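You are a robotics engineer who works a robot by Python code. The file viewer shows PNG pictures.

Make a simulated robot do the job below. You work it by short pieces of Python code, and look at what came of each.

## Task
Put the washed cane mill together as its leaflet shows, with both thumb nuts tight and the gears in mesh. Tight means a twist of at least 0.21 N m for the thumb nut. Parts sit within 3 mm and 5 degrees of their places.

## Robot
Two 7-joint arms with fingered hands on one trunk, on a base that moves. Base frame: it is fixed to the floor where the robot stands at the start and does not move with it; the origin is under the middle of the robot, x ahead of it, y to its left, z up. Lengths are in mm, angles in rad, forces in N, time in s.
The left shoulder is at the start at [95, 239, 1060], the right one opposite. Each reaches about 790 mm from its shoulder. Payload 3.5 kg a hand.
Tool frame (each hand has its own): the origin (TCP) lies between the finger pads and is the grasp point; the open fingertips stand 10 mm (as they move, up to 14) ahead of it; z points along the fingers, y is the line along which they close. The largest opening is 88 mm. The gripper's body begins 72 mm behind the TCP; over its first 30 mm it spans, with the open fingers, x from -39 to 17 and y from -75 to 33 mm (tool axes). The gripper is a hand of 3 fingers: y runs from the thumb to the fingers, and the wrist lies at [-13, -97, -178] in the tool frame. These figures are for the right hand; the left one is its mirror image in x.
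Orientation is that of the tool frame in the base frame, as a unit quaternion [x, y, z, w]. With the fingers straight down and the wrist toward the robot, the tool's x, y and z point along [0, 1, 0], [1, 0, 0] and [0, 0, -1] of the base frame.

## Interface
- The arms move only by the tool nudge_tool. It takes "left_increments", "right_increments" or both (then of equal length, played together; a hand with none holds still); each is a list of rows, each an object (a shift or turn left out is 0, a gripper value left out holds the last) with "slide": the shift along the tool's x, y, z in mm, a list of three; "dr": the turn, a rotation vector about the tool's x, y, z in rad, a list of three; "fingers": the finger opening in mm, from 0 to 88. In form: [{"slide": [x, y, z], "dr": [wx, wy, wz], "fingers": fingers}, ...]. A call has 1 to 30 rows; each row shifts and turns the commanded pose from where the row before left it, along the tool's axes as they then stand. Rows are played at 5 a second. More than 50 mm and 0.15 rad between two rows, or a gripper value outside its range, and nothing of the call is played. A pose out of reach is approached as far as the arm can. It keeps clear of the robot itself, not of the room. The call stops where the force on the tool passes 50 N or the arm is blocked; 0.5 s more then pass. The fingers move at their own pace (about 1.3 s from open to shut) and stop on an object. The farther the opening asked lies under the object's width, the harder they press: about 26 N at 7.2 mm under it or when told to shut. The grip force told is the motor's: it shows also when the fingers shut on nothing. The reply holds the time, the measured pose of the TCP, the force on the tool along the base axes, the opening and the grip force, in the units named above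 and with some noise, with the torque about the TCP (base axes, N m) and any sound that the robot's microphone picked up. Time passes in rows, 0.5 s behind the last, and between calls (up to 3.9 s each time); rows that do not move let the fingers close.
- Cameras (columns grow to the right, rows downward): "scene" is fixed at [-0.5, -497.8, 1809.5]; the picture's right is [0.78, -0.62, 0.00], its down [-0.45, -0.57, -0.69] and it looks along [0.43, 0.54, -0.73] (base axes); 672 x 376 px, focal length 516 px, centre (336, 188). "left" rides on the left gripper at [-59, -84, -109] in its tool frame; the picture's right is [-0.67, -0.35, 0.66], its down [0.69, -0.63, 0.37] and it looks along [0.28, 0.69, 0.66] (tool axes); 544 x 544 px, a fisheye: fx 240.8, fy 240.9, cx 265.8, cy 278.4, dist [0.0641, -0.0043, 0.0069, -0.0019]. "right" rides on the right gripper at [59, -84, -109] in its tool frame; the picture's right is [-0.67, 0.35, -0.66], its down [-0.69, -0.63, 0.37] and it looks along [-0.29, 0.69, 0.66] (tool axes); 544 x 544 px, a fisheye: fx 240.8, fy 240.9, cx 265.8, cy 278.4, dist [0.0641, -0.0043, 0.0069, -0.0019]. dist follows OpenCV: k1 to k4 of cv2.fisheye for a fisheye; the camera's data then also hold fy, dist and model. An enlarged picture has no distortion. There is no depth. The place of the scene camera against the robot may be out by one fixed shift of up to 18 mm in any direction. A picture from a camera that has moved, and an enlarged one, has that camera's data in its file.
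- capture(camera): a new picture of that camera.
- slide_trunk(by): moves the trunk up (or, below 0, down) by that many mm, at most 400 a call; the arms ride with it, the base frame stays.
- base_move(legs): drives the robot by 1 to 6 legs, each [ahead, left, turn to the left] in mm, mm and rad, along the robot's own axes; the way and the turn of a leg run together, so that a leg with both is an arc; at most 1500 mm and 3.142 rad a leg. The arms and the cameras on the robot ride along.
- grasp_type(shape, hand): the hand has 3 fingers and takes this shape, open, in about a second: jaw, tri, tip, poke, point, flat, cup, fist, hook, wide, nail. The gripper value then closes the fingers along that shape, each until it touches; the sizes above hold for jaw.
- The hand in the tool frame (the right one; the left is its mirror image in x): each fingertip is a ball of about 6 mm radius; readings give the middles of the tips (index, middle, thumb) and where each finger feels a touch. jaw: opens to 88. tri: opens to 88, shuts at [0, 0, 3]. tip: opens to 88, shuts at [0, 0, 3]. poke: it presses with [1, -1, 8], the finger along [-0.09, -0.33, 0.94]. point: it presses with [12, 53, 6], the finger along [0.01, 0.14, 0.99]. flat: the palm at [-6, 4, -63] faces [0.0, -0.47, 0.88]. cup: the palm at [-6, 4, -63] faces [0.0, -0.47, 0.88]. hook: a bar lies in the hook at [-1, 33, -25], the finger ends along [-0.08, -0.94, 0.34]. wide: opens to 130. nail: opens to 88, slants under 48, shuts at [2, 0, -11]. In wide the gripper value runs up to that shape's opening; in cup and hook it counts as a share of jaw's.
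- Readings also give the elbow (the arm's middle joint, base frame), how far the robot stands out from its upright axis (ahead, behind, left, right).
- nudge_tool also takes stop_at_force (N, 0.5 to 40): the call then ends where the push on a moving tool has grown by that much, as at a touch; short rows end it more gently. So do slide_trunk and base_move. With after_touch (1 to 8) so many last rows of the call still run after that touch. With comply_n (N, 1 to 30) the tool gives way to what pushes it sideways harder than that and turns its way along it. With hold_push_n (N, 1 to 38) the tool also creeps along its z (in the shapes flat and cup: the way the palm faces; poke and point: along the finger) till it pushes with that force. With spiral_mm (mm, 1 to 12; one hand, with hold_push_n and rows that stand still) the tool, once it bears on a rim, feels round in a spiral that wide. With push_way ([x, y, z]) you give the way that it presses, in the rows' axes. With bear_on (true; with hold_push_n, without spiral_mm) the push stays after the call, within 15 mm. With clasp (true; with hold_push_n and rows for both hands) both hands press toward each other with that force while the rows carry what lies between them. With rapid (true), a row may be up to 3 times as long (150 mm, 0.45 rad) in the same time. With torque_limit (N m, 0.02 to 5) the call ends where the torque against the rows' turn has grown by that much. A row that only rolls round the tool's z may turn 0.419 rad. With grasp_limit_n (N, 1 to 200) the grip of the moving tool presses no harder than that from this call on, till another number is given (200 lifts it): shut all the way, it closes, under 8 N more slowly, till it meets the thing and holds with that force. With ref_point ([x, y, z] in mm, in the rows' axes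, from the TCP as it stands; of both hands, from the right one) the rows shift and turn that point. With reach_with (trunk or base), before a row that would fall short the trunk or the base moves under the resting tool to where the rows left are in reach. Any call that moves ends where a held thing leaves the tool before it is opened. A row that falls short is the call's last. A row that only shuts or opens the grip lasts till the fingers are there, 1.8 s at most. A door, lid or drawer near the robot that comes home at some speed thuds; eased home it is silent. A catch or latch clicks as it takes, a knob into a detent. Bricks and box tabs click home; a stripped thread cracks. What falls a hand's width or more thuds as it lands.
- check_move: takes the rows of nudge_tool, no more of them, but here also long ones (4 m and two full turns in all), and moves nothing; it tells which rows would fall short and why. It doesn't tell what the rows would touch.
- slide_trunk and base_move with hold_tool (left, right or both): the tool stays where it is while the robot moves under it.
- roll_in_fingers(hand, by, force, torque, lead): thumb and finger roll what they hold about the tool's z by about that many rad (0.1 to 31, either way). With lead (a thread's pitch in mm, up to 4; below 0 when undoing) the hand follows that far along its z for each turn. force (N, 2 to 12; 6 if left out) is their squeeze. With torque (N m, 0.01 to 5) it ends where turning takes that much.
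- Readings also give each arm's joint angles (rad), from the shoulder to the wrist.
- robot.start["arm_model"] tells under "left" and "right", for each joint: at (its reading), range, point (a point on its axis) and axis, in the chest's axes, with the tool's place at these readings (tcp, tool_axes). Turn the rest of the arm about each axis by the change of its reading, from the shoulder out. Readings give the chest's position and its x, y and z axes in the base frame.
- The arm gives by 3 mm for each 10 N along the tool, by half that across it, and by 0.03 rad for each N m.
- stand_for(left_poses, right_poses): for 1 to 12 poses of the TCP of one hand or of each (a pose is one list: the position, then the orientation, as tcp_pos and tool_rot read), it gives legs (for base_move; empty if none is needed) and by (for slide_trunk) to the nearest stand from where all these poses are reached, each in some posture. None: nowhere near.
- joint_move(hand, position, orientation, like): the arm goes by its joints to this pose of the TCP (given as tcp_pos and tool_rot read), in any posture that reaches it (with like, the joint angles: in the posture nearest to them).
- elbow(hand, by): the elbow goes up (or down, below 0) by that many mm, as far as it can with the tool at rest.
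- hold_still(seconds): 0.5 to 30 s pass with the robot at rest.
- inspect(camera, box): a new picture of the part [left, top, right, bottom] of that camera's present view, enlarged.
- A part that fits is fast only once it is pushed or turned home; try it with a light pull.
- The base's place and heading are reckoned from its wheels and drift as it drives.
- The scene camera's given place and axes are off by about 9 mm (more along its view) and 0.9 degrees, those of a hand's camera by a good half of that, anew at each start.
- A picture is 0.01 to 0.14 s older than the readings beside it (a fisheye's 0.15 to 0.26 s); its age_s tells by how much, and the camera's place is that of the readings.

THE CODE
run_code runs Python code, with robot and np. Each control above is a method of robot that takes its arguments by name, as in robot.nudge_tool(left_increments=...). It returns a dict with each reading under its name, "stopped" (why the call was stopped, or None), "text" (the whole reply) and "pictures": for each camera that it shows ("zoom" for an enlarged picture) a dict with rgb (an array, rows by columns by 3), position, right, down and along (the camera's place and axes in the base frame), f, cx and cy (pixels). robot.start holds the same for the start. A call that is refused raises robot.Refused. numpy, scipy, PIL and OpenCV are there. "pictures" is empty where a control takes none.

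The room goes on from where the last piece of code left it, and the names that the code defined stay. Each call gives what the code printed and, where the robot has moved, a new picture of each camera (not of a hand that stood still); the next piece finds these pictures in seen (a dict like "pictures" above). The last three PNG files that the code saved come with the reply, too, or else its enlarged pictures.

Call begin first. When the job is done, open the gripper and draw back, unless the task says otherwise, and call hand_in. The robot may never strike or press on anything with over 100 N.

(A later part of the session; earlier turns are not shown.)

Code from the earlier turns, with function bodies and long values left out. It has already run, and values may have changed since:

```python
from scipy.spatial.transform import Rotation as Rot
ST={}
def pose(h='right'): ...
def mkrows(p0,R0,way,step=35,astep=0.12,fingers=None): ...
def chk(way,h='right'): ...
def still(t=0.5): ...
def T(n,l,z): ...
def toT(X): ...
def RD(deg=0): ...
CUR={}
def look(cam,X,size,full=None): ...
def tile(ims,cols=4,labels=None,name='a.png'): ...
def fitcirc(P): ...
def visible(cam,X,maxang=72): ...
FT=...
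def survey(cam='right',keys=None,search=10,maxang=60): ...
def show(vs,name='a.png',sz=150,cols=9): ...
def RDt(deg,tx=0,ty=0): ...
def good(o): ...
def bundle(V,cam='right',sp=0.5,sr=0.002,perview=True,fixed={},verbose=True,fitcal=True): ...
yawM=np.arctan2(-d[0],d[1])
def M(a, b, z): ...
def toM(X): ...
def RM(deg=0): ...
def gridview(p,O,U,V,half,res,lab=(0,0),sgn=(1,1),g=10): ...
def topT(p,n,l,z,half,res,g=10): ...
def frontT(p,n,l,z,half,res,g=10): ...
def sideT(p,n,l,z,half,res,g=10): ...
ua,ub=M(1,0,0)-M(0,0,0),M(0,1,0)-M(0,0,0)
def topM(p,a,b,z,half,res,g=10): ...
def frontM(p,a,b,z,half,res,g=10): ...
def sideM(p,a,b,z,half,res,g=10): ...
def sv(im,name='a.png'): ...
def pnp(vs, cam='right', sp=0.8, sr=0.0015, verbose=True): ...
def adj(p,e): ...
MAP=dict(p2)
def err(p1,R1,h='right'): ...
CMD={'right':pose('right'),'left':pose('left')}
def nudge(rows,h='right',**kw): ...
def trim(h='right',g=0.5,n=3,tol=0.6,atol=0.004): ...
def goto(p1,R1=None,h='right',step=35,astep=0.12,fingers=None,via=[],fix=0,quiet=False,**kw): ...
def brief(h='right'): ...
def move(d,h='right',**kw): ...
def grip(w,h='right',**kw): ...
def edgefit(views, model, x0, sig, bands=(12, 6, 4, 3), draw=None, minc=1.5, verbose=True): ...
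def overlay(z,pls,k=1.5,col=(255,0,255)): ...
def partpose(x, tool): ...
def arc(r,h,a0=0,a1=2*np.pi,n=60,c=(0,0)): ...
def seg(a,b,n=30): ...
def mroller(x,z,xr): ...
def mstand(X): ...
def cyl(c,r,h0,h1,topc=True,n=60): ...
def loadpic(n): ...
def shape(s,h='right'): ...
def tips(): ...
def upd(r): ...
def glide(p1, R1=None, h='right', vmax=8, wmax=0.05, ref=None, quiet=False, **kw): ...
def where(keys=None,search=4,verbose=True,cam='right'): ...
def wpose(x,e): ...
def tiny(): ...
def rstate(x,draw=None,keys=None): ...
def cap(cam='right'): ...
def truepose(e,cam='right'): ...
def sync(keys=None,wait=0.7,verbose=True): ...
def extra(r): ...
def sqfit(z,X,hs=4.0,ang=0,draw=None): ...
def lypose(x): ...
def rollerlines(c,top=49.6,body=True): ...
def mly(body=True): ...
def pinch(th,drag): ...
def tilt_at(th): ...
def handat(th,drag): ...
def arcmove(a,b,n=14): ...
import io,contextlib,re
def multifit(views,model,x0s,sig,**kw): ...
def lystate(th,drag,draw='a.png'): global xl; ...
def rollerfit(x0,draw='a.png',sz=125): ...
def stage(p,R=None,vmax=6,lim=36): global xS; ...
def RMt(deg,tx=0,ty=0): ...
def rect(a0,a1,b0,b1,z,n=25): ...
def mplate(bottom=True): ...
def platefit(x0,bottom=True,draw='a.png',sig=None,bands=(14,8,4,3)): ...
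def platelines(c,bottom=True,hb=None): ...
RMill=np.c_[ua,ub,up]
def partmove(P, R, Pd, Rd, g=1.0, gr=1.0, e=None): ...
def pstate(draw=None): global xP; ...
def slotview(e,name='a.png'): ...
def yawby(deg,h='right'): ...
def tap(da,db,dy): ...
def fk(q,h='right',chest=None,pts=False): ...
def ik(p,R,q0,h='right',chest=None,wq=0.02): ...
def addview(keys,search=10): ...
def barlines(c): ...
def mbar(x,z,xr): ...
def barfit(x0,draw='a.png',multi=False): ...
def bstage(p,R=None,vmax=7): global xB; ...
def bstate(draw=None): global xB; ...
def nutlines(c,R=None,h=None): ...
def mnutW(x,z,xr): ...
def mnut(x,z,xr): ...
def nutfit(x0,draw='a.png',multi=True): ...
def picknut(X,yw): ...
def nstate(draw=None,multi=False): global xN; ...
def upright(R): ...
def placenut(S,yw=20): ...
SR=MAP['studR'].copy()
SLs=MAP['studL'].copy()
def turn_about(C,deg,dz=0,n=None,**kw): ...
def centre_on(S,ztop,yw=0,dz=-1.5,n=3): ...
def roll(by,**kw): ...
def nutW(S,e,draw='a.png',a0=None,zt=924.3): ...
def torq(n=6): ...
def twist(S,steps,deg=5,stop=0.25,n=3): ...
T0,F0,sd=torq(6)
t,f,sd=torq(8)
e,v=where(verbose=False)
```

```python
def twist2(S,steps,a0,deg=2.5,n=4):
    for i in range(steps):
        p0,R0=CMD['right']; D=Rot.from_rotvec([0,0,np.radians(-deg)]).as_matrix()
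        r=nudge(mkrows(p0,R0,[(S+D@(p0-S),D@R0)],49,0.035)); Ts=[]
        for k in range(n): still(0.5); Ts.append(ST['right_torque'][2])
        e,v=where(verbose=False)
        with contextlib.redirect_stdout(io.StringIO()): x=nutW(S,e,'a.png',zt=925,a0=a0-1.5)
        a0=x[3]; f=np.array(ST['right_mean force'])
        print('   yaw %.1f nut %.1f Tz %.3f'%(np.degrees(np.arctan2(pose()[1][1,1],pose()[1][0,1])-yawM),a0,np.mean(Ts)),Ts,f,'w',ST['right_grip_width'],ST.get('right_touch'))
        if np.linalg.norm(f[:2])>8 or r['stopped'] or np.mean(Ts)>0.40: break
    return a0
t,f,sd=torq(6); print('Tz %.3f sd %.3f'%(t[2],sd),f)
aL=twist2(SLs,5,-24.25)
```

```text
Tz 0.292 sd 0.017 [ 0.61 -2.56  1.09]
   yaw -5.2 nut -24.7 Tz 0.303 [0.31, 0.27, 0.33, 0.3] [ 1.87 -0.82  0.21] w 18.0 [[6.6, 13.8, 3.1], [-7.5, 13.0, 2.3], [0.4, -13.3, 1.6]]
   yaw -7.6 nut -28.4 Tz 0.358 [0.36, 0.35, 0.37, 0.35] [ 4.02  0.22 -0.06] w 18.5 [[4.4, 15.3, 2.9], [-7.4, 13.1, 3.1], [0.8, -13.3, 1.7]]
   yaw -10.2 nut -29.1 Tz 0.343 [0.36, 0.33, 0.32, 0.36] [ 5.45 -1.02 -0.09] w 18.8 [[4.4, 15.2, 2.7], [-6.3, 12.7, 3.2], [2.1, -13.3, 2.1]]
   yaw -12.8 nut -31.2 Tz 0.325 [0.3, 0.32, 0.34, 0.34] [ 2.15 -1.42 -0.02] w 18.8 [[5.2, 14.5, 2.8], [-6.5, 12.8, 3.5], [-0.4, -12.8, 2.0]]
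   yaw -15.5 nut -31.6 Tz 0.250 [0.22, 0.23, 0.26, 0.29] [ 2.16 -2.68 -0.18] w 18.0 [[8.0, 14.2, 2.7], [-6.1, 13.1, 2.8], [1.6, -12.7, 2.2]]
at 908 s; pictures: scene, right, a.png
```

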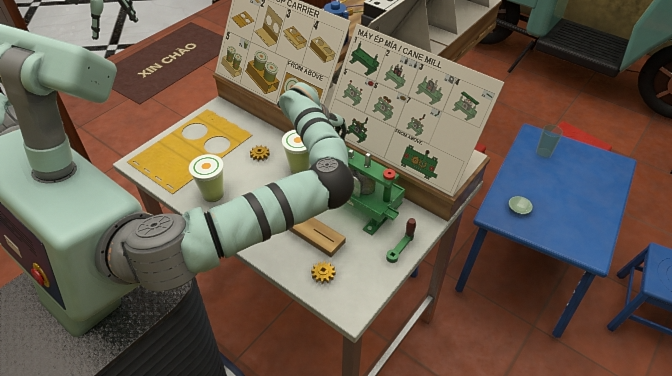

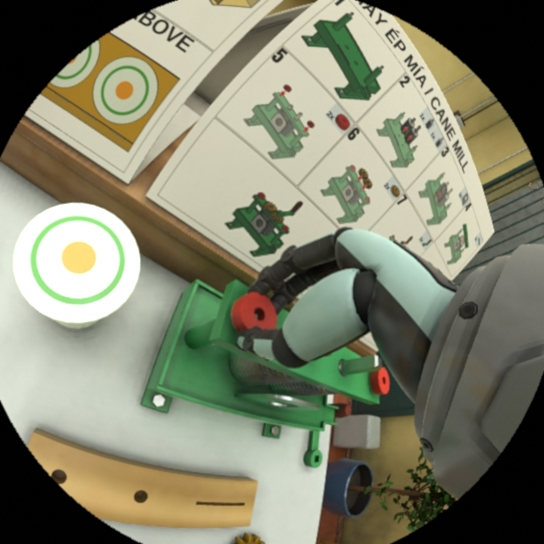

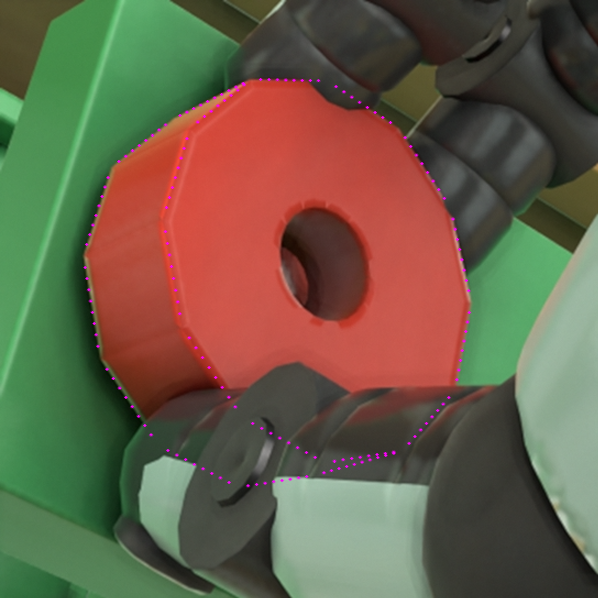

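```python
grip(42); e=sync(); NUTL=nutW(SLs,e,None,zt=925,a0=-31.5)
way=[(CMD['right'][0]+[0,0,55],CMD['right'][1]),(SR+[0,0,62],RM(15)),(SR+[0,0,25],RM(15))]
r=chk(way); assert 'every row' in r['text']
goto(*way[-1],via=way[:-1],step=20,quiet=True); sync()
e=centre_on(SR,925.4,yw=15,dz=-1.6); xn=nutW(SR,e,None,zt=925,a0=-15)
grip(34); grip(0,grasp_limit_n=8); still(0.5); grip(0,grasp_limit_n=200); still(0.5); tips()
twist(SR,2,deg=4,stop=0.2)
aR=twist2(SR,6,-14)
```

```text
R t 910.0 T [635.8  145.11 925.4 ] M [-0.52 90.68] yawM -16.0 tilt [-7.  2.] F [-0.4, -0.7, 0.1] Tq [0.0, -0.01, -0.01] w 42.6 gf 0.0 | stop: None
  sync n=4 T [635.7  144.77 925.16] true-cmd [-1.33 -0.22  1.3 ] [ 4.66  1.75 -0.28]
fit [635.83 144.88 926.54 -30.71] sd [0.05 0.05 0.07 0.3 ] inl 140/164
every row is in reach
right fingertips at the last pose, as now bent (base frame): [[654.0, 128.0, 940.0], [661.0, 114.0, 940.0], [610.0, 94.0, 941.0]]
  sync n=2 T [642.67 -34.78 943.04] true-cmd [ 2.18  0.95 -1.77] [0.57 2.63 2.24]
  centre err [-0.49  0.7  -1.89] [-0.24 -2.21 -2.03]
  centre err [ 0.46 -0.38 -0.29] [ 7.55  3.85 -1.51]
  centre err [0.18 0.62 0.56] [-6.37  1.7  -1.51]
fit [640.04 -35.61 926.1  -15.26] sd [0.07 0.03 0.08 0.33] inl 142/156
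R t 920.9 T [640.64 -37.68 923.  ] M [  0.09 -92.17] yawM 15.1 tilt [3. 5.] F [-0.1, 0.7, 0.3] Tq [0.0, 0.0, 0.01] w 32.5 gf 0.1 | stop: None
R t 922.2 T [640.69 -37.9  923.1 ] M [  0.14 -92.39] yawM 15.1 tilt [3. 5.] F [0.3, -0.3, 0.3] Tq [0.02, 0.02, -0.01] w 21.1 gf 8.4 | stop: None
R t 923.4 T [640.6  -38.29 922.8 ] M [  0.04 -92.78] yawM 15.3 tilt [3. 5.] F [1.0, -0.5, -0.6] Tq [0.0, -0.01, 0.06] w 19.7 gf 18.4 | stop: None
   tips [[7.7, 17.7, 2.9], [-9.0, 16.1, 2.8], [-1.2, -16.0, 1.5]] touch [[7.6, 14.3, 3.8], [-7.3, 13.9, 3.1], [0.1, -13.0, 1.8]] mean [0.16, -0.6, -0.18]
   yaw 11.3 Tz 0.230 sd 0.008 [-1.41  1.51 -0.15] w 17.7 gf 26.0 [[7.5, 14.4, 3.1], [-6.8, 12.4, 4.2], [-0.1, -14.3, 2.4]]
   yaw 8.9 nut -20.4 Tz 0.312 [0.32, 0.33, 0.29, 0.31] [-1.16  2.53  0.06] w 18.0 [[5.4, 14.8, 2.7], [-6.9, 13.0, 3.0], [0.4, -13.7, 2.3]]
   yaw 5.7 nut -19.7 Tz 0.102 [0.21, 0.14, 0.07, -0.01] [-2.06  4.93 -0.03] w 17.1 [[6.7, 13.2, 3.1], [-7.9, 12.2, 4.1], [2.1, -12.4, 2.2]]
   yaw 3.6 nut -19.2 Tz -0.062 [-0.04, -0.06, -0.07, -0.08] [-2.04  6.37  0.13] w 17.0 [[5.6, 12.4, 2.6], [-8.3, 13.2, 3.9], [0.9, -12.9, 2.2]]
   yaw 1.0 nut -19.4 Tz -0.065 [-0.07, -0.09, -0.05, -0.05] [-2.13  7.01 -0.1 ] w 17.0 [[5.8, 11.1, 2.9], [-8.4, 14.0, 3.6], [-1.7, -13.2, 1.9]]
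   yaw -1.6 nut -18.0 Tz -0.152 [-0.21, -0.16, -0.1, -0.14] [2.81 6.69 0.05] w 16.8 [[5.7, 12.1, 3.0], [-5.0, 14.9, 2.9], [-0.9, -13.2, 1.7]]
   yaw -4.1 nut -18.8 Tz 0.085 [0.09, 0.09, 0.09, 0.07] [ 1.82  7.12 -0.24] w 16.9 [[6.8, 12.7, 3.5], [-5.5, 15.0, 4.5], [0.1, -13.0, 2.3]]
at 943 s; pictures: scene, right, a.png
```

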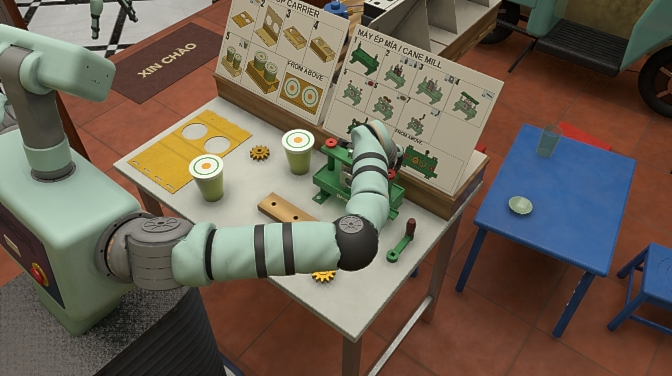

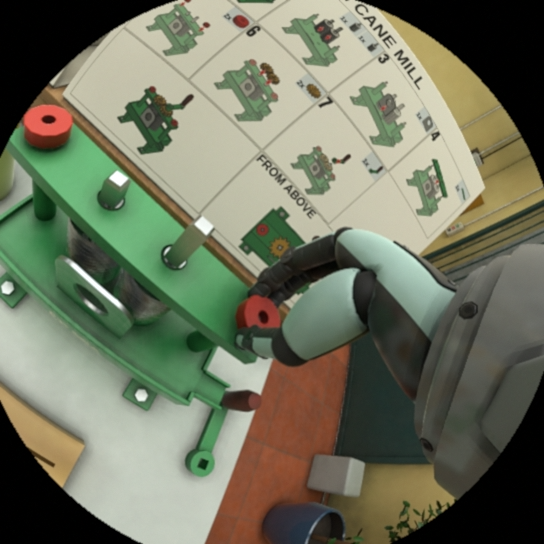

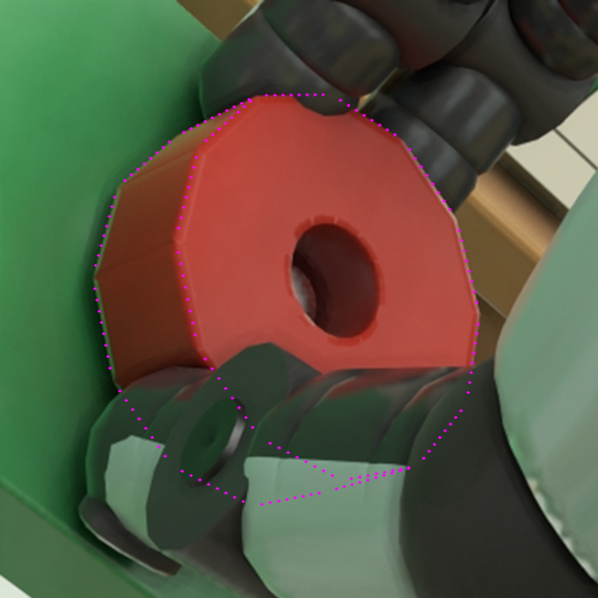

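```python
grip(42); e=sync(); xn=nutW(SR,e,None,zt=925,a0=-19)
e=centre_on(SR,925.4,yw=xn[3]+30+3,dz=-1.6); xn=nutW(SR,e,None,zt=925,a0=-19)
grip(34); grip(0,grasp_limit_n=8); still(0.5); grip(0,grasp_limit_n=200); still(1); tips()
tz=twist(SR,7,deg=2.5,stop=0.29,n=3)
t,f,sd=torq(3); print('Tz %.3f sd %.3f'%(t[2],sd),f)
grip(42); e=sync(); NUTR=nutW(SR,e,zt=925,a0=-20)
```

```text
R t 945.7 T [640.75 -33.19 921.9 ] M [  0.3  -87.69] yawM -4.1 tilt [7. 5.] F [-0.3, 0.1, 0.0] Tq [0.0, -0.01, -0.04] w 42.3 gf 0.1 | stop: None
  sync n=1 T [640.72 -32.94 923.78] true-cmd [0.6  3.31 0.54] [-2.58 -3.29 -2.3 ]
fit [640.23 -35.45 926.13 -18.36] sd [0.09 0.06 0.1  0.45] inl 129/164
  centre err [-0.16  2.42  0.  ] [ 1.71  3.89 -0.46]
  centre err [-0.03  1.28 -0.  ] [-5.07 -5.29 -1.02]
  centre err [0.17 0.03 0.57] [ 0.32  1.87 -0.87]
fit [639.99 -35.54 926.27 -18.93] sd [0.07 0.03 0.08 0.36] inl 135/156
R t 951.5 T [640.68 -35.74 923.4 ] M [  0.17 -90.23] yawM 14.6 tilt [ 2. -1.] F [-0.8, 0.3, 0.4] Tq [0.05, -0.01, -0.03] w 33.8 gf 0.0 | stop: None
R t 952.9 T [640.82 -35.57 923.2 ] M [  0.32 -90.06] yawM 14.6 tilt [ 2. -1.] F [1.8, 0.2, -0.1] Tq [0.04, -0.03, 0.0] w 24.4 gf 6.2 | stop: None
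R t 954.0 T [640.8  -36.08 923.2 ] M [  0.29 -90.57] yawM 14.6 tilt [ 2. -1.] F [1.2, 0.6, -0.1] Tq [0.01, -0.05, 0.04] w 22.7 gf 18.9 | stop: None
   tips [[7.6, 17.5, 2.9], [-8.3, 16.0, 3.5], [-0.9, -16.4, 1.1]] touch [[7.6, 13.2, 4.0], [-7.2, 12.8, 2.8], [1.3, -12.5, 2.1]] mean [1.42, 0.13, -0.17]
   yaw 12.0 Tz 0.100 sd 0.024 [ 0.76 -0.97  0.07] w 18.7 gf 26.0 [[6.8, 14.2, 4.5], [-6.1, 13.4, 2.9], [-0.1, -13.4, 2.0]]
   yaw 9.8 Tz 0.177 sd 0.011 [ 2.12 -3.1   0.02] w 18.6 gf 26.4 [[7.7, 13.7, 4.0], [-5.6, 12.9, 3.3], [0.4, -14.1, 2.5]]
   yaw 7.1 Tz 0.077 sd 0.038 [2.54 2.79 0.07] w 18.9 gf 26.0 [[7.1, 12.5, 3.8], [-7.7, 13.2, 2.4], [4.2, -12.4, 2.0]]
   yaw 4.3 Tz -0.033 sd 0.015 [1.78 5.02 0.13] w 18.4 gf 26.1 [[6.4, 11.4, 3.1], [-7.5, 13.4, 2.8], [1.5, -11.7, 2.3]]
   yaw 2.0 Tz -0.047 sd 0.023 [ 0.28  5.81 -0.11] w 17.9 gf 26.1 [[6.0, 12.0, 3.0], [-7.6, 13.7, 2.3], [-0.2, -11.9, 2.0]]
   yaw -0.6 Tz -0.070 sd 0.008 [-0.03  6.6   0.02] w 18.1 gf 26.2 [[6.7, 12.2, 3.2], [-7.0, 15.2, 2.3], [-0.7, -11.7, 3.1]]
   yaw -2.8 Tz 0.033 sd 0.012 [ 1.74  7.65 -0.03] w 18.8 gf 26.0 [[6.7, 12.3, 2.7], [-6.3, 14.9, 3.4], [-1.6, -12.6, 1.4]]
Tz 0.017 sd 0.014 [1.8  6.62 0.15]
R t 974.8 T [639.99 -32.92 923.6 ] M [ -0.45 -87.39] yawM -2.9 tilt [ 0. -3.] F [-0.9, 0.1, 0.3] Tq [0.05, 0.02, 0.01] w 41.9 gf 0.0 | stop: None
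  sync n=1 T [640.42 -33.2  922.69] true-cmd [ 0.1   2.5  -0.53] [-0.06  1.73 -1.11]
fit [639.67 -35.78 925.72 -19.04] sd [0.07 0.05 0.09 0.42] inl 140/164
at 976 s; pictures: scene, right, a.png
```

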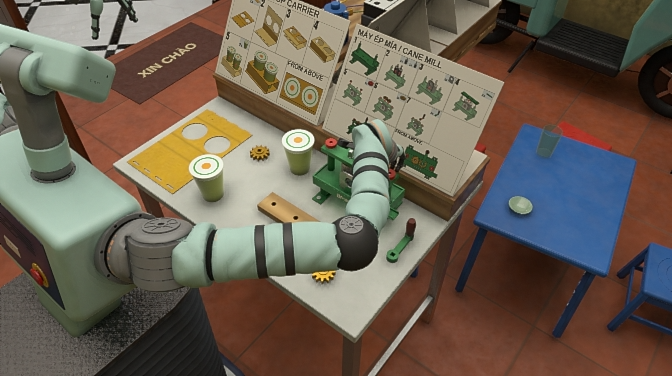

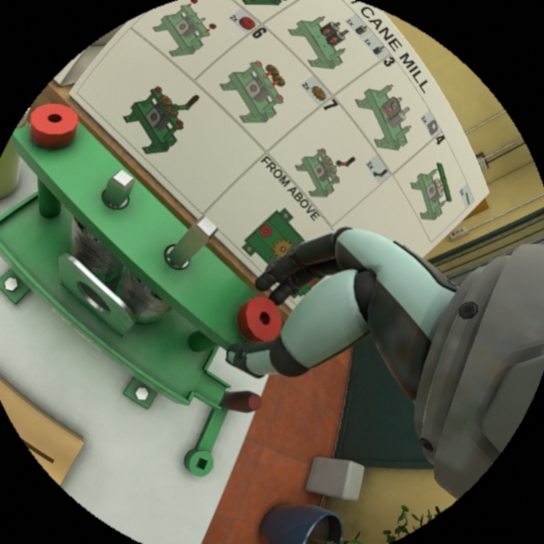

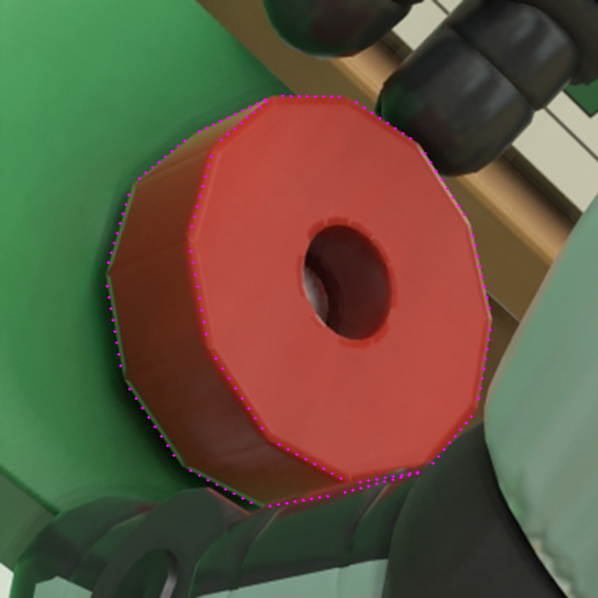

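```python
move([0,0,50],step=10,quiet=True); shape('tip')
G1=MAP['gear1'].copy()
way=[(T(500,-30,965),RM(0)),(G1+[0,0,130],RM(0))]
r=chk(way+[(G1+[0,0,45],RM(18)),(G1,RM(18))]); assert 'every row' in r['text']
goto(*way[-1],via=way[:-1],fingers=74,quiet=True); e=sync()
zg=[adj(look('right',G1-[0,0,6],78),e)]
goto(G1+[0,0,50],RM(18),quiet=True); e=sync(); zg.append(adj(look('right',G1-[0,0,6],78),e))
g=toT(G1); m=toM(G1)
tile([gridview(z,[G1[0],G1[1],zz],-ub,-ua,34,0.11,(0,0),(-1,-1),5) for z,zz in ((zg[0],774.5),(zg[1],774.5))],2)
```

```text
every row is in reach
right fingertips at the last pose, as now bent (base frame): [[438.0, 90.0, 777.0], [398.0, 54.0, 815.0], [355.0, 36.0, 778.0]]
  sync n=5 T [400.28 -25.93 907.04] true-cmd [-1.06  0.27 -0.45] [-1.66 -3.1  -0.59]
  sync n=3 T [398.84 -27.92 830.09] true-cmd [-2.5  -1.72  2.6 ] [-4.42  3.5  -1.21]
at 983 s; pictures: scene, right, a.png
```

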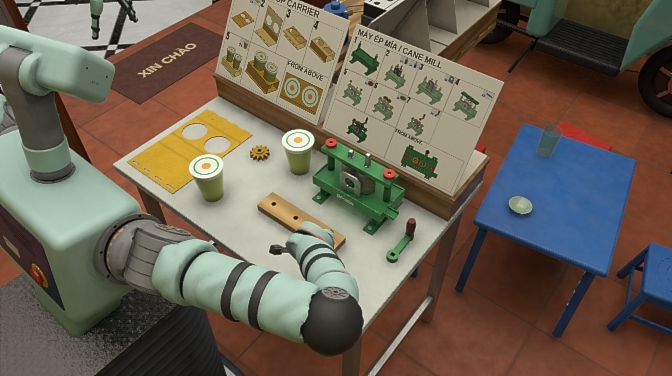

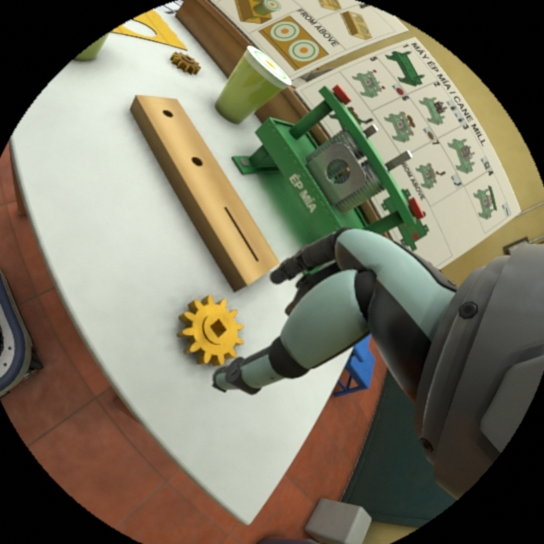

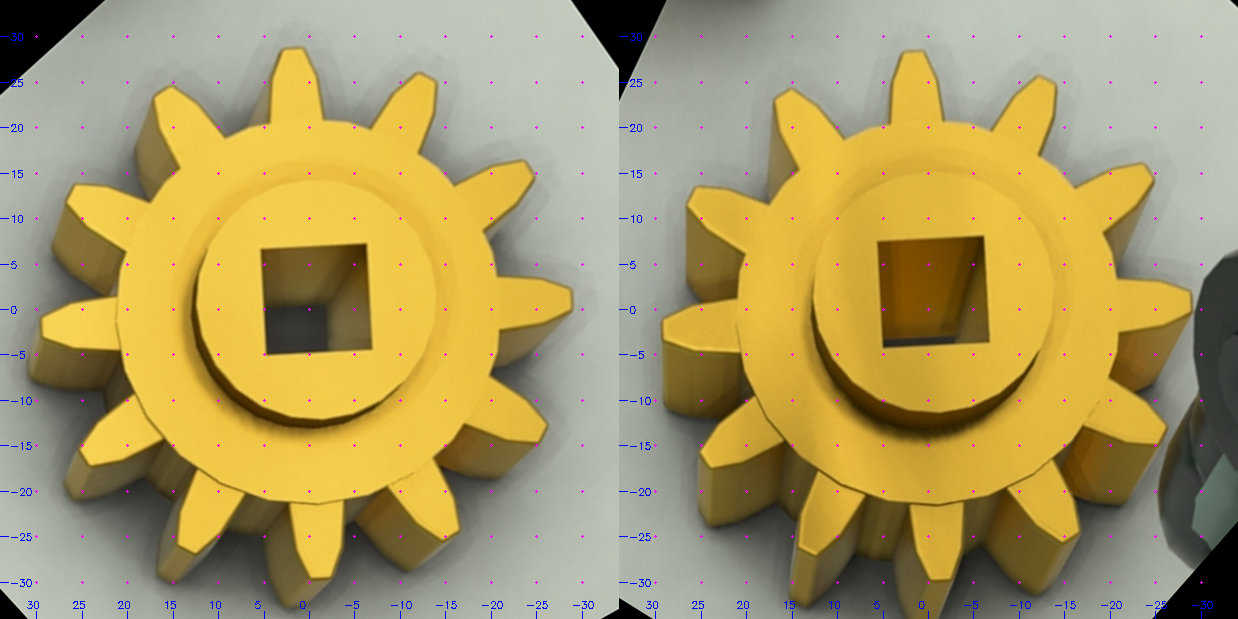

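```python
def gearlines(c,ht=3.8):
    o=[arc(12.75,0,n=60)]
    for (ux,uy) in((1,0),(-1,0),(0,1),(0,-1)): o.append(seg([5.8*ux-5*uy,5.8*uy-5*ux,0],[5.8*ux+5*uy,5.8*uy+5*ux,0],12))
    for k in range(12):
        Rk=Rot.from_rotvec([0,0,np.radians(30*k)]).as_matrix()
        for s in(-1,1):
            o.append(seg([21.7,2.85*s,-ht],[24.7,2.55*s,-ht],4)@Rk.T); o.append(seg([25.6,2.3*s,-ht],[28.7,1.25*s,-ht],4)@Rk.T)
        o.append(seg([29.15,-.7,-ht],[29.15,.7,-ht],3)@Rk.T)
    return o
def mgearW(x,z,xr):
    P=T(*x[:3]); R=RMill@Rot.from_rotvec([0,0,np.radians(x[3])]).as_matrix()
    return [P+p@R.T for p in gearlines(None,x[4])]
xg=edgefit(zg,mgearW,[*toT(G1),2.8,3.8],[1,1,1,3,1],bands=(8,5,3),minc=1.0)
HT=xg[4]
def mgear(x,z,xr):
    P,R=partpose(x,z['tool']); return [P+p@R.T for p in gearlines(None,HT)]
def gearfit(x0,draw='a.png',multi=True):
    cap(); P,R=partpose(x0,CUR['right']['tool']); z=look('right',P-5*R[:,2],72); x0=np.array(x0,float)
    st=[x0]+([x0+[a,b,0,0,0,0] for a in(-1.5,1.5) for b in(-1.5,1.5)]+[x0+[0,0,0,a,b,0] for a in(-4,4) for b in(-5,5)] if multi else [])
    x=multifit([z],mgear,st,[3,3,3,6,8,5],bands=(14,8,4,3),minc=1.0)
    if draw: sv(overlay(z,mgear(x,z,x),1.2),draw)
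    return x
def pickgear(X,ygear,yw):
    gp=X.copy(); gp[2]=771.3; R=RM(yw)
    goto(gp+[0,0,22],R,step=10,fingers=66,quiet=True); sync()
    goto(gp,R,step=3,quiet=True,stop_at_force=3); still(0.7)
    x=gearfit([0,0,771.3-X[2],0,0,ygear-yw],None); pt,Rt=CUR['right']['tool']
    if abs(x[0])>0.9 or abs(x[1])>1.5 or abs(x[2]+6.5)>1.2: move(Rt@np.array([x[0],x[1],x[2]+6.5])*0.8,quiet=True,stop_at_force=3)
    grip(54); grip(0,grasp_limit_n=6); still(0.6); tips(); grip(0,grasp_limit_n=14); still(0.8); tips()
    glide(CMD['right'][0]+[0,0,8],vmax=2); still(1); tips()
    return gearfit([0,0.5,-6,0,0,ygear-yw])
MAP.pop('gear1'); xG=pickgear(T(*xg[:3]),xg[3],xg[3]-15)
```

```text
fit [401.17 -26.13 777.95   3.02   4.25] sd [0.04 0.02 0.09 0.03 0.06] inl 599/672
  sync n=2 T [402.77 -27.2  791.96] true-cmd [ 1.61 -1.06 -1.34] [ 5.71  0.91 -0.57]
fit [ 0.73 -0.66 -8.49 -0.28  0.4  15.03] sd [0.1  0.16 0.19 0.14 0.13 0.08] inl 230/336
R t 989.1 T [400.16 -26.14 771.6 ] M [-240.06  -75.07] yawM -12.1 tilt [-1. -7.] F [0.1, 1.0, -0.9] Tq [0.04, -0.01, -0.01] w 57.4 gf 0.1 | stop: None
R t 990.2 T [400.35 -26.18 771.4 ] M [-239.87  -75.12] yawM -12.1 tilt [-1. -7.] F [-0.7, 0.9, -0.3] Tq [-0.02, -0.02, -0.01] w 43.8 gf 6.0 | stop: None
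   tips [[0.2, 25.7, 3.1], [-7.1, -3.5, -45.3], [-0.5, -28.1, 1.2]] touch [[0.0, 24.8, 3.0], None, [0.3, -27.1, 1.2]] mean [0.13, 0.21, 0.09]
R t 991.5 T [400.25 -26.16 771.2 ] M [-239.96  -75.1 ] yawM -12.1 tilt [-1. -7.] F [0.1, 1.0, -0.2] Tq [0.01, -0.03, 0.04] w 38.9 gf 13.3 | stop: None
   tips [[-0.4, 23.7, 2.3], [-7.7, -2.3, -48.1], [0.0, -26.5, 1.5]] touch [[0.8, 22.6, 3.3], None, [-0.6, -25.0, 2.3]] mean [0.03, 0.23, -0.1]
R t 993.8 T [400.75 -25.35 780.4 ] M [-239.45  -74.3 ] yawM -12.1 tilt [-1. -7.] F [-0.4, 0.1, -1.6] Tq [0.04, 0.0, 0.02] w 37.9 gf 14.0 | stop: None
   tips [[-0.4, 23.7, 2.3], [-7.7, -2.3, -48.1], [0.0, -26.5, 1.5]] touch [[0.2, 23.0, 3.9], None, [-0.9, -24.9, 2.1]] mean [0.15, -0.17, -2.35]
fit [ 0.49 -2.68 -7.39 -0.04 -1.06 14.62] sd [0.1  0.14 0.18 0.15 0.13 0.08] inl 221/336
at 995 s; pictures: scene, right, a.png
```

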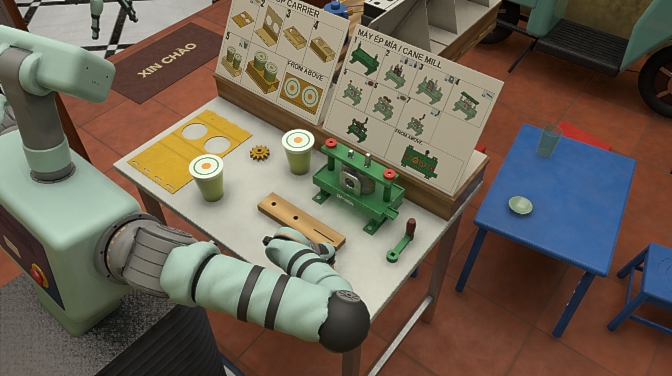

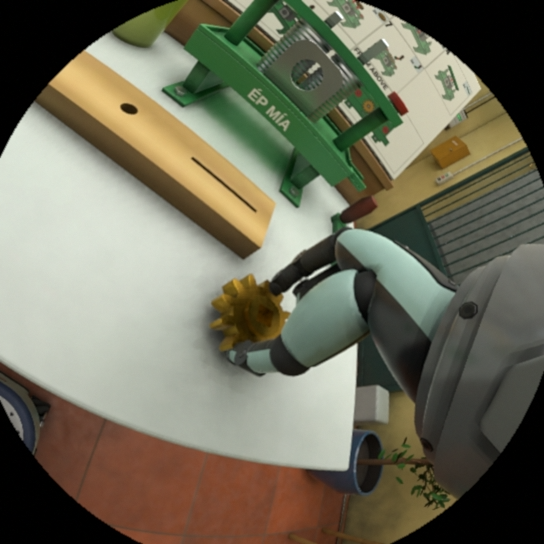

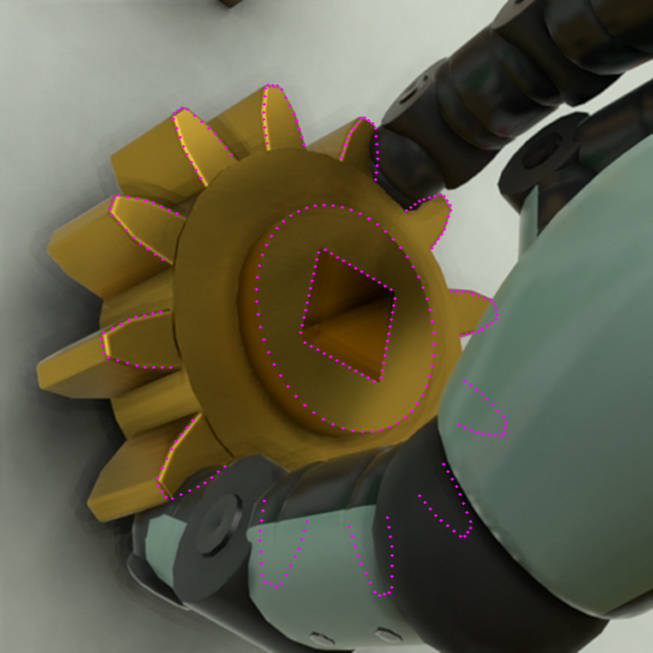

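```python
for k,S_ in(('nutL',SLs),('nutR',SR)):
    MAP[k]=np.array([S_[0],S_[1],925.3]); FT[k]=(MAP[k],14.3)
p=CMD['right'][0]
way=[([p[0],p[1],830],None),(M(-130,0,975),RM(-5)),(M(-50,10,975),RM(-5))]
r=chk(way+[(M(0,26,960),RM(-5)),(M(0,26,922),RM(-5))]); assert 'every row' in r['text']
for wv in way: glide(*wv,vmax=10,quiet=True)
e=sync(); xG=gearfit(xG,None,False)
def shafts(e,aS=10,aL=0,which='SL'):
    out={}
    for k,X,a in(('S',M(0,26.2,931.7),aS),('L',M(0,-25.8,949.7),aL)):
        if k not in which: continue
        z=adj(look('right',X,26),e); q=sqfit(z,X,ang=a,draw={'S':'a.png','L':'b.png'}[k]); out[k]=(X+ua*q[0]+ub*q[1],q[2]); print(k,toM(out[k][0]),q[2])
    return out
SH=shafts(e)
```

```text
every row is in reach
right fingertips at the last pose, as now bent (base frame): [[627.0, 224.0, 920.0], [603.0, 213.0, 972.0], [577.0, 216.0, 921.0]]
  sync n=3 T [588.57  64.57 975.31] true-cmd [0.37 1.26 0.31] [-1.94  1.25 -3.33]
fit [ 0.57 -2.33 -6.68  0.02 -2.98 14.82] sd [0.11 0.17 0.21 0.15 0.17 0.07] inl 230/336
fit [-0.11 -0.22  9.94  3.94] sd [0.03 0.02 0.5  0.02] inl 60/60
S [ -0.11  25.98 931.7 ] 9.93500073819368
fit [-0.2  -0.34  0.17  3.93] sd [0.03 0.03 0.58 0.02] inl 60/60
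L [ -0.2  -26.14 949.7 ] 0.16828968843929626
at 1007 s; pictures: scene, right, a.png, b.png
```

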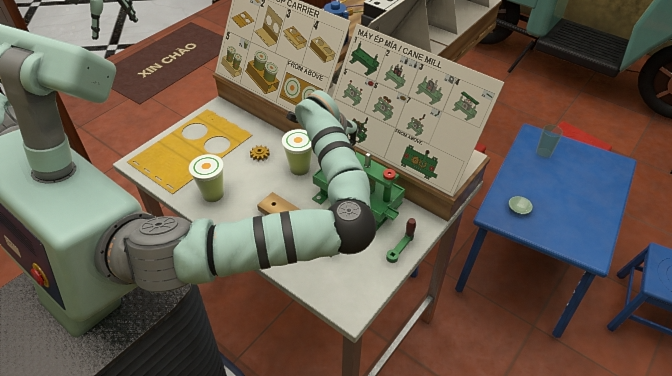

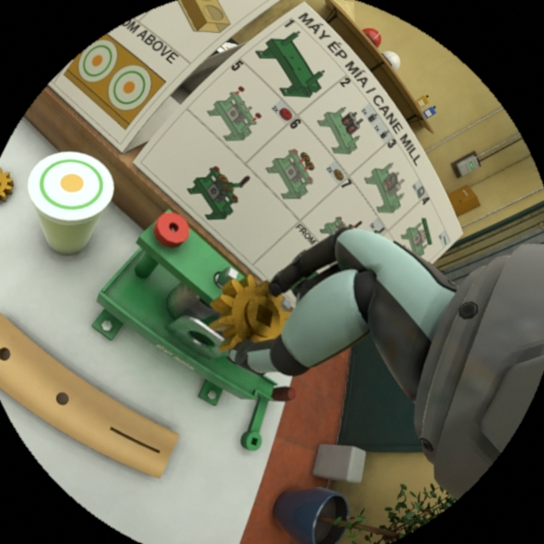

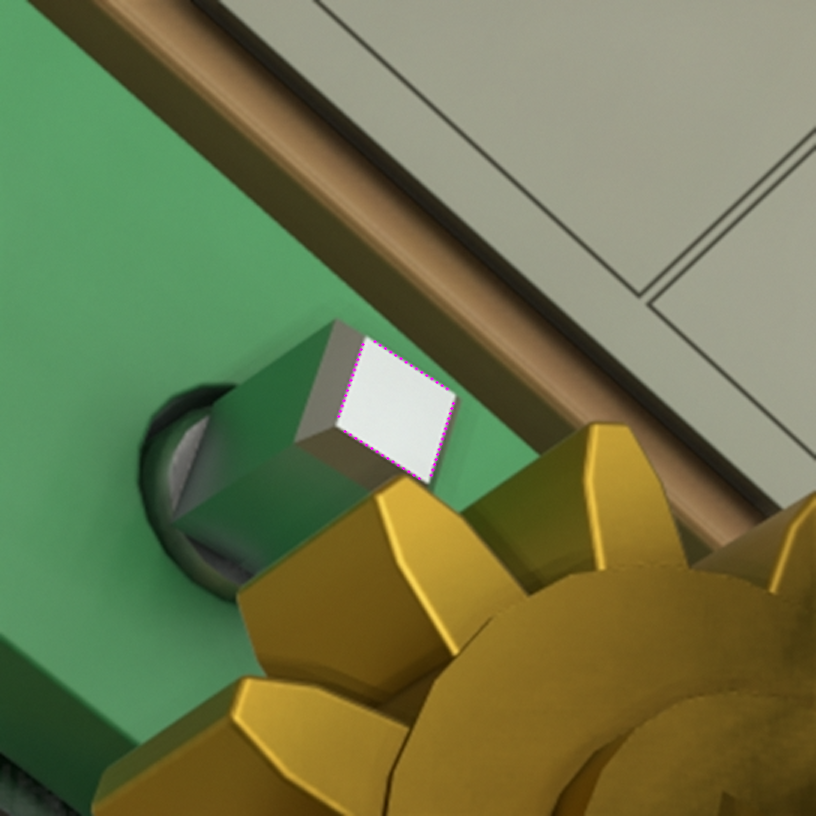

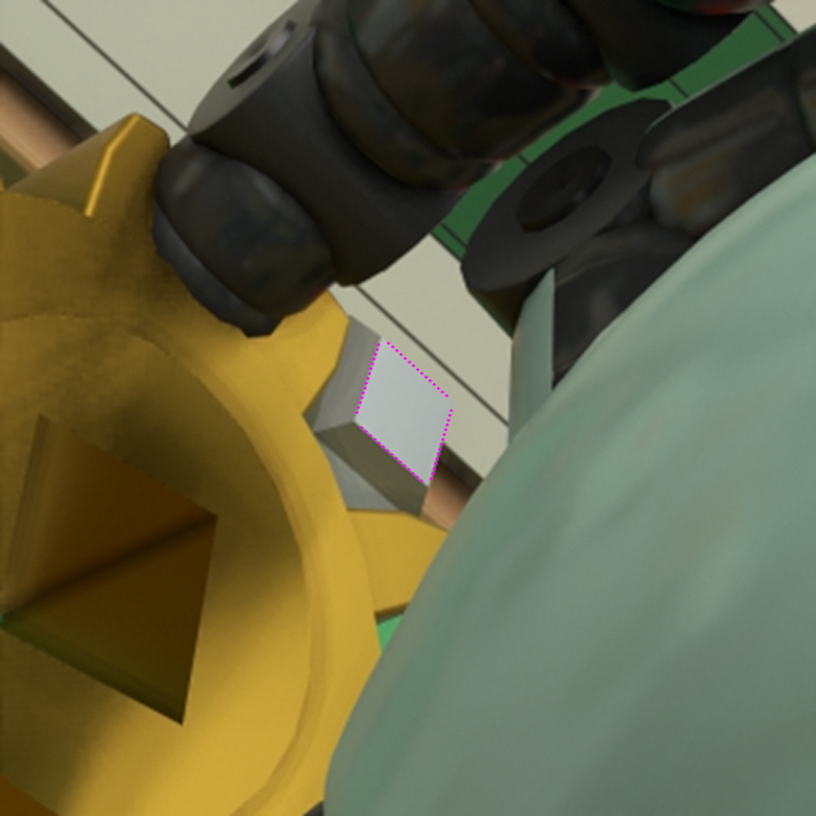

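```python
def Ryaw(deg): return RMill@Rot.from_rotvec([0,0,np.radians(deg)]).as_matrix()
def gstate(draw=None,multi=True):
    global xG
    still(0.7); xG=gearfit(xG,draw,multi); e,v=where(verbose=False); P,R=wpose(xG,e); B=P-17.3*R[:,2]
    print('  bottom M',toM(B),'rot',np.degrees(Rot.from_matrix(RMill.T@R).as_rotvec()),[k for k,o in v.items() if good(o)],'F',ST['right_mean force'],'Tz',ST['right_torque'][2])
    return B,R,e
def lineup(state,X,Rd,B,R,e):
    glide(*partmove(B,R,X+[0,0,14],Rd,e=e),vmax=6,quiet=True); B,R,e=state()
    glide(*partmove(B,R,X+[0,0,4],Rd,g=0.9,gr=0.7,e=e),vmax=2,quiet=True); B,R,e=state()
    for i in range(3):
        if np.linalg.norm((B-X)[:2])<0.9 and Rot.from_matrix(Rd.T@R).magnitude()<0.025: break
        glide(*partmove(B,R,X+[0,0,3],Rd,g=0.7,gr=0.7,e=e),vmax=1,quiet=True); B,R,e=state()
    return B,R,e
B,R,e=gstate(None,False)
XS,aS=SH['S']
B,R,e=lineup(gstate,XS,Ryaw(aS),B,R,e)
r=move([0,0,-(B[2]-XS[2]+8)],step=1.2,stop_at_force=4); B,R,e=gstate('a.png')
```

```text
fit [ 0.4  -2.71 -6.99  0.05 -3.08 14.38] sd [0.11 0.17 0.21 0.15 0.16 0.07] inl 221/336
  bottom M [-52.67  10.95 965.01] rot [-3.13  0.59  9.17] ['crank', 'cup1', 'rackS', 'nutL'] F [-0.18, -0.07, -1.98] Tz -0.03
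fit [ 0.33 -2.63 -6.93 -0.01 -3.74 14.31] sd [0.1  0.16 0.19 0.16 0.16 0.09] inl 232/336
  bottom M [  0.96  24.64 945.38] rot [-0.9  -0.11 10.15] ['crank', 'cup1', 'rackS', 'nutR'] F [-0.11, -0.05, -2.3] Tz 0.01
fit [ 0.47 -2.82 -7.14  0.03 -3.67 14.36] sd [0.11 0.16 0.2  0.18 0.16 0.09] inl 227/336
  bottom M [ -0.51  26.5  936.82] rot [-0.4   0.27 10.21] ['crank', 'cup1', 'rackS', 'nutR'] F [0.31, -0.01, -1.88] Tz -0.03
R t 1017.5 T [641.25  78.82 933.5 ] M [ 3.39 24.28] yawM -4.1 tilt [-12.  54.] F [-0.6, 1.1, -1.4] Tq [-0.03, 0.03, -0.01] w 35.8 gf 14.0 | stop: None
fit [ 0.56 -2.78 -6.71 -0.1  -3.47 14.09] sd [0.1  0.17 0.21 0.16 0.19 0.08] inl 219/336
  bottom M [ -0.96  26.23 923.32] rot [-0.24  0.1   9.94] ['crank', 'cup1', 'rackS', 'nutR'] F [-0.63, 2.15, -1.93] Tz 0.0
at 1018 s; pictures: scene, right, a.png
```

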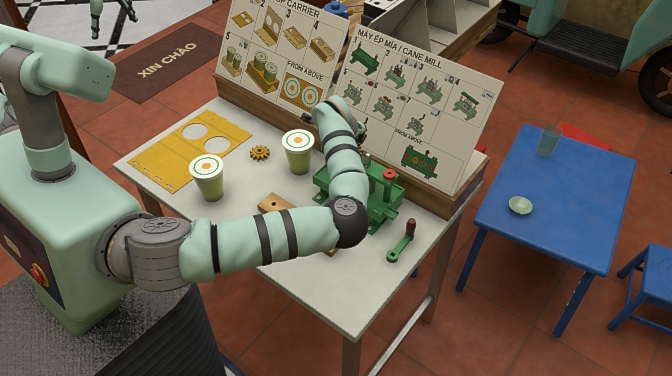

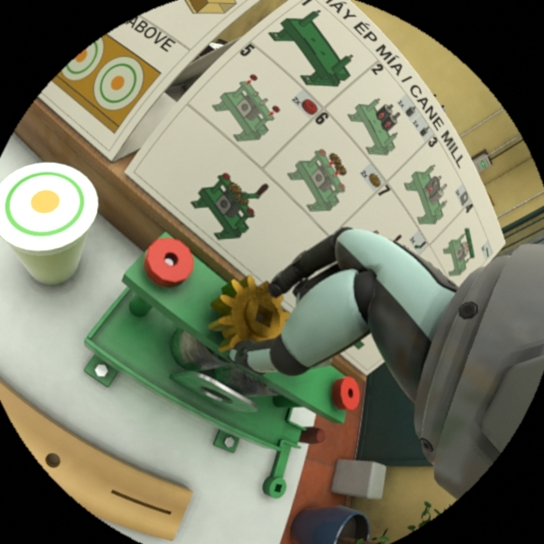

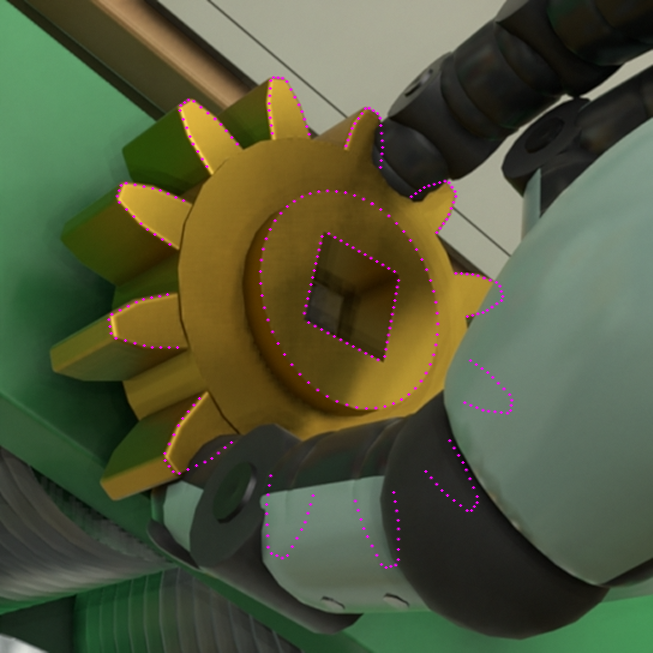

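```python
r=move(ub*0.8+[0,0,-14],step=1.2,stop_at_force=6); B,R,e=gstate(None,False)
assert B[2]<915
CMD['right']=truepose(e)
yg=np.degrees(Rot.from_matrix(RMill.T@R).as_rotvec()[2])
turn_about(XS,15-yg+1.5,n=4,torque_limit=0.25); B,R,e=gstate(None,False)
grip(66); CMD['right']=truepose(e); move([0,0,45],step=8,quiet=True); e=sync()
def gearW(X,a0,e,draw='a.png'):
    z=adj(look('right',X-[0,0,5],72),e); m=lambda x,z,xr: mgearW([*x,HT],z,[*xr,HT])
    x=multifit([z],m,[[*toT(X),a0+d] for d in(-4,0,4)],[0.7,0.7,2,6],bands=(12,8,4,3),minc=1.0)
    print('  gear M',toM(T(*x[:3])),'yaw %.1f'%x[3])
    if draw: sv(overlay(z,m(x,z,x),1.2),draw)
    return x
gS=gearW(M(0,26,930.5),15,e)
```

```text
> stopped in row 11 (right hand): the force on the tool changed by as much as was asked; the commanded pose now lies on the row's line, as far along as the tool got
R t 1020.9 T [639.44  80.77 925.9 ] M [ 1.63 26.28] yawM -4.1 tilt [-11.  56.] F [-0.1, 0.2, -0.3] Tq [-0.02, 0.0, 0.01] w 35.6 gf 13.7 | stop: stopped in row 11 (right hand): the force on the tool changed by as much as was asked; the commanded pose now lies on the row's line, as far along as the tool got
fit [ 0.38 -2.98 -6.93  0.13 -3.88 14.27] sd [0.11 0.15 0.19 0.15 0.17 0.08] inl 216/336
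  bottom M [ -1.    26.33 915.54] rot [-0.55  0.36 10.13] ['crank', 'cup1', 'rackS', 'nutL', 'nutR'] F [-0.54, 0.27, -0.16] Tz -0.01
Traceback (most recent call last):
  File "code112", line 3, in <module>
    assert B[2]<915
           ^^^^^^^^
AssertionError
at 1022 s; pictures: scene, right, 2886_zoom.png, 2887_zoom.png, 2888_zoom.png
```

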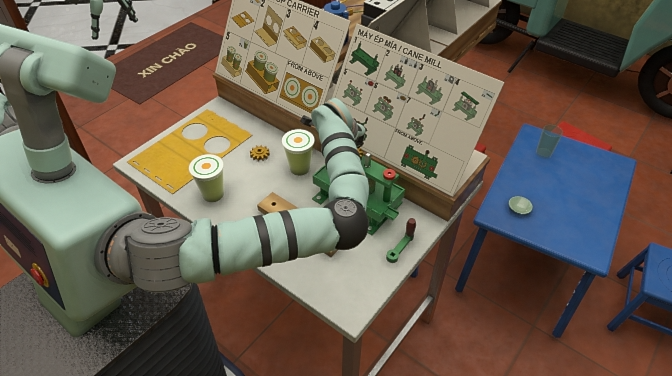

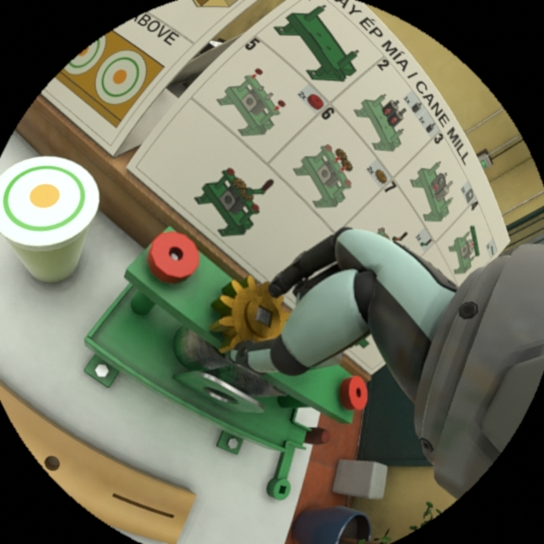

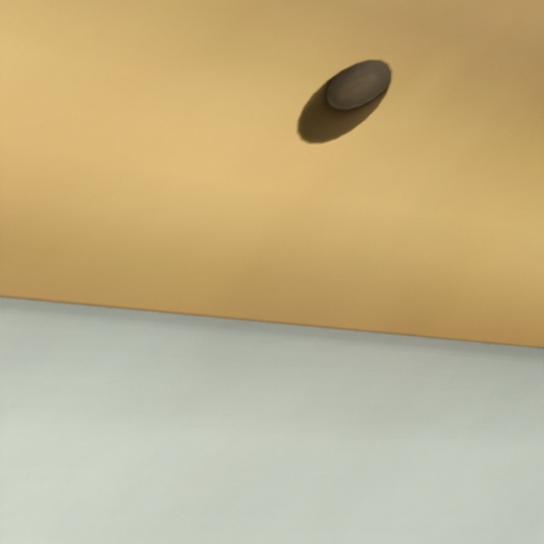

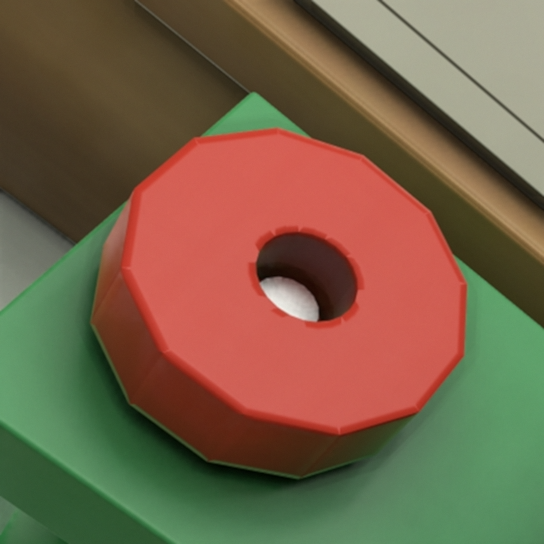

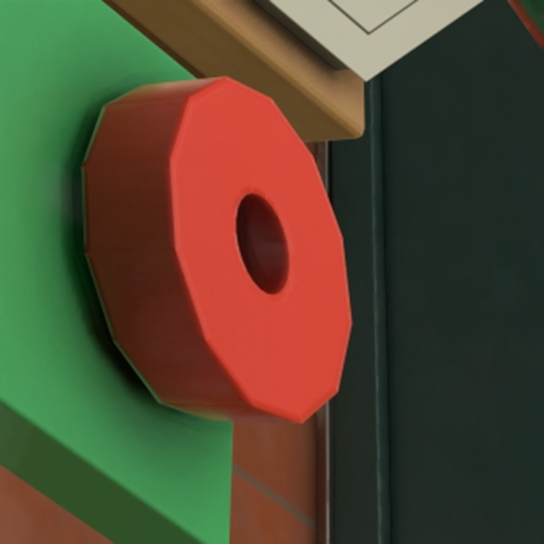

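```python
CMD['right']=truepose(e)
yg=np.degrees(Rot.from_matrix(RMill.T@R).as_rotvec()[2])
turn_about(XS,15-yg+1.0,dz=-0.5,n=4,torque_limit=0.25); B,R,e=gstate(None,False)
grip(66); CMD['right']=truepose(e); move([0,0,50],step=8,quiet=True); e=sync()
def gearW(zs,X,a0,draw='a.png'):
    m=lambda x,z,xr: mgearW([*x,HT],z,[*xr,HT])
    x=multifit(zs,m,[[*toT(X),a0+d] for d in(-4,0,4)],[0.7,0.7,2,6],bands=(12,8,4,3),minc=1.0)
    print('  gear M',toM(T(*x[:3])),'yaw %.1f'%x[3])
    if draw: tile([overlay(z,m(x,z,x),1.0) for z in zs],len(zs),name=draw)
    return x
X=M(0,26,930.8); zs=[adj(look('right',X-[0,0,5],72),e)]
way=[(M(-60,0,985),RM(0)),(M(-125,-10,950),RMt(0,-25,0))]; r=chk(way); assert 'every row' in r['text']
goto(*way[-1],via=way[:-1],quiet=True); e=sync(); zs.append(adj(look('right',X-[0,0,5],72),e))
gS=gearW(zs,X,15)
sv(frontM(zs[1],0,26,922,(36,22),0.08,5),'b.png')
```

```text
R t 1022.6 T [639.17  80.94 925.8 ] M [ 1.36 26.45] yawM 1.1 tilt [-15.  59.] F [0.6, -0.9, 0.7] Tq [-0.03, -0.04, -0.06] w 35.8 gf 13.9 | stop: None
fit [ 0.35 -2.61 -6.74 -0.16 -3.72 12.74] sd [0.12 0.19 0.24 0.17 0.17 0.09] inl 210/336
  bottom M [ -0.79  26.47 915.22] rot [-0.26 -0.28 13.88] ['crank', 'cup1', 'rackS', 'nutL', 'nutR'] F [1.29, -0.64, 1.41] Tz -0.05
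R t 1025.5 T [639.68  79.59 925.9 ] M [ 1.84 25.09] yawM 1.2 tilt [-18.  59.] F [0.0, 0.5, 0.4] Tq [0.01, -0.03, 0.0] w 66.0 gf 0.1 | stop: None
  sync n=5 T [638.87  80.74 975.22] true-cmd [-0.67 -0.41 -0.56] [-0.91  1.5   2.35]
every row is in reach
right fingertips at the last pose, as now bent (base frame): [[528.0, 165.0, 963.0], [476.0, 144.0, 984.0], [459.0, 147.0, 931.0]]
  sync n=4 T [514.7   41.57 951.38] true-cmd [ 1.02 -0.01  1.38] [ 1.61  5.87 -0.21]
fit [637.48  80.78 931.97  14.35] sd [0.03 0.02 0.03 0.06] inl 421/672
  gear M [ -0.33  26.33 931.97] yaw 14.4
at 1031 s; pictures: scene, right, a.png, b.png
```

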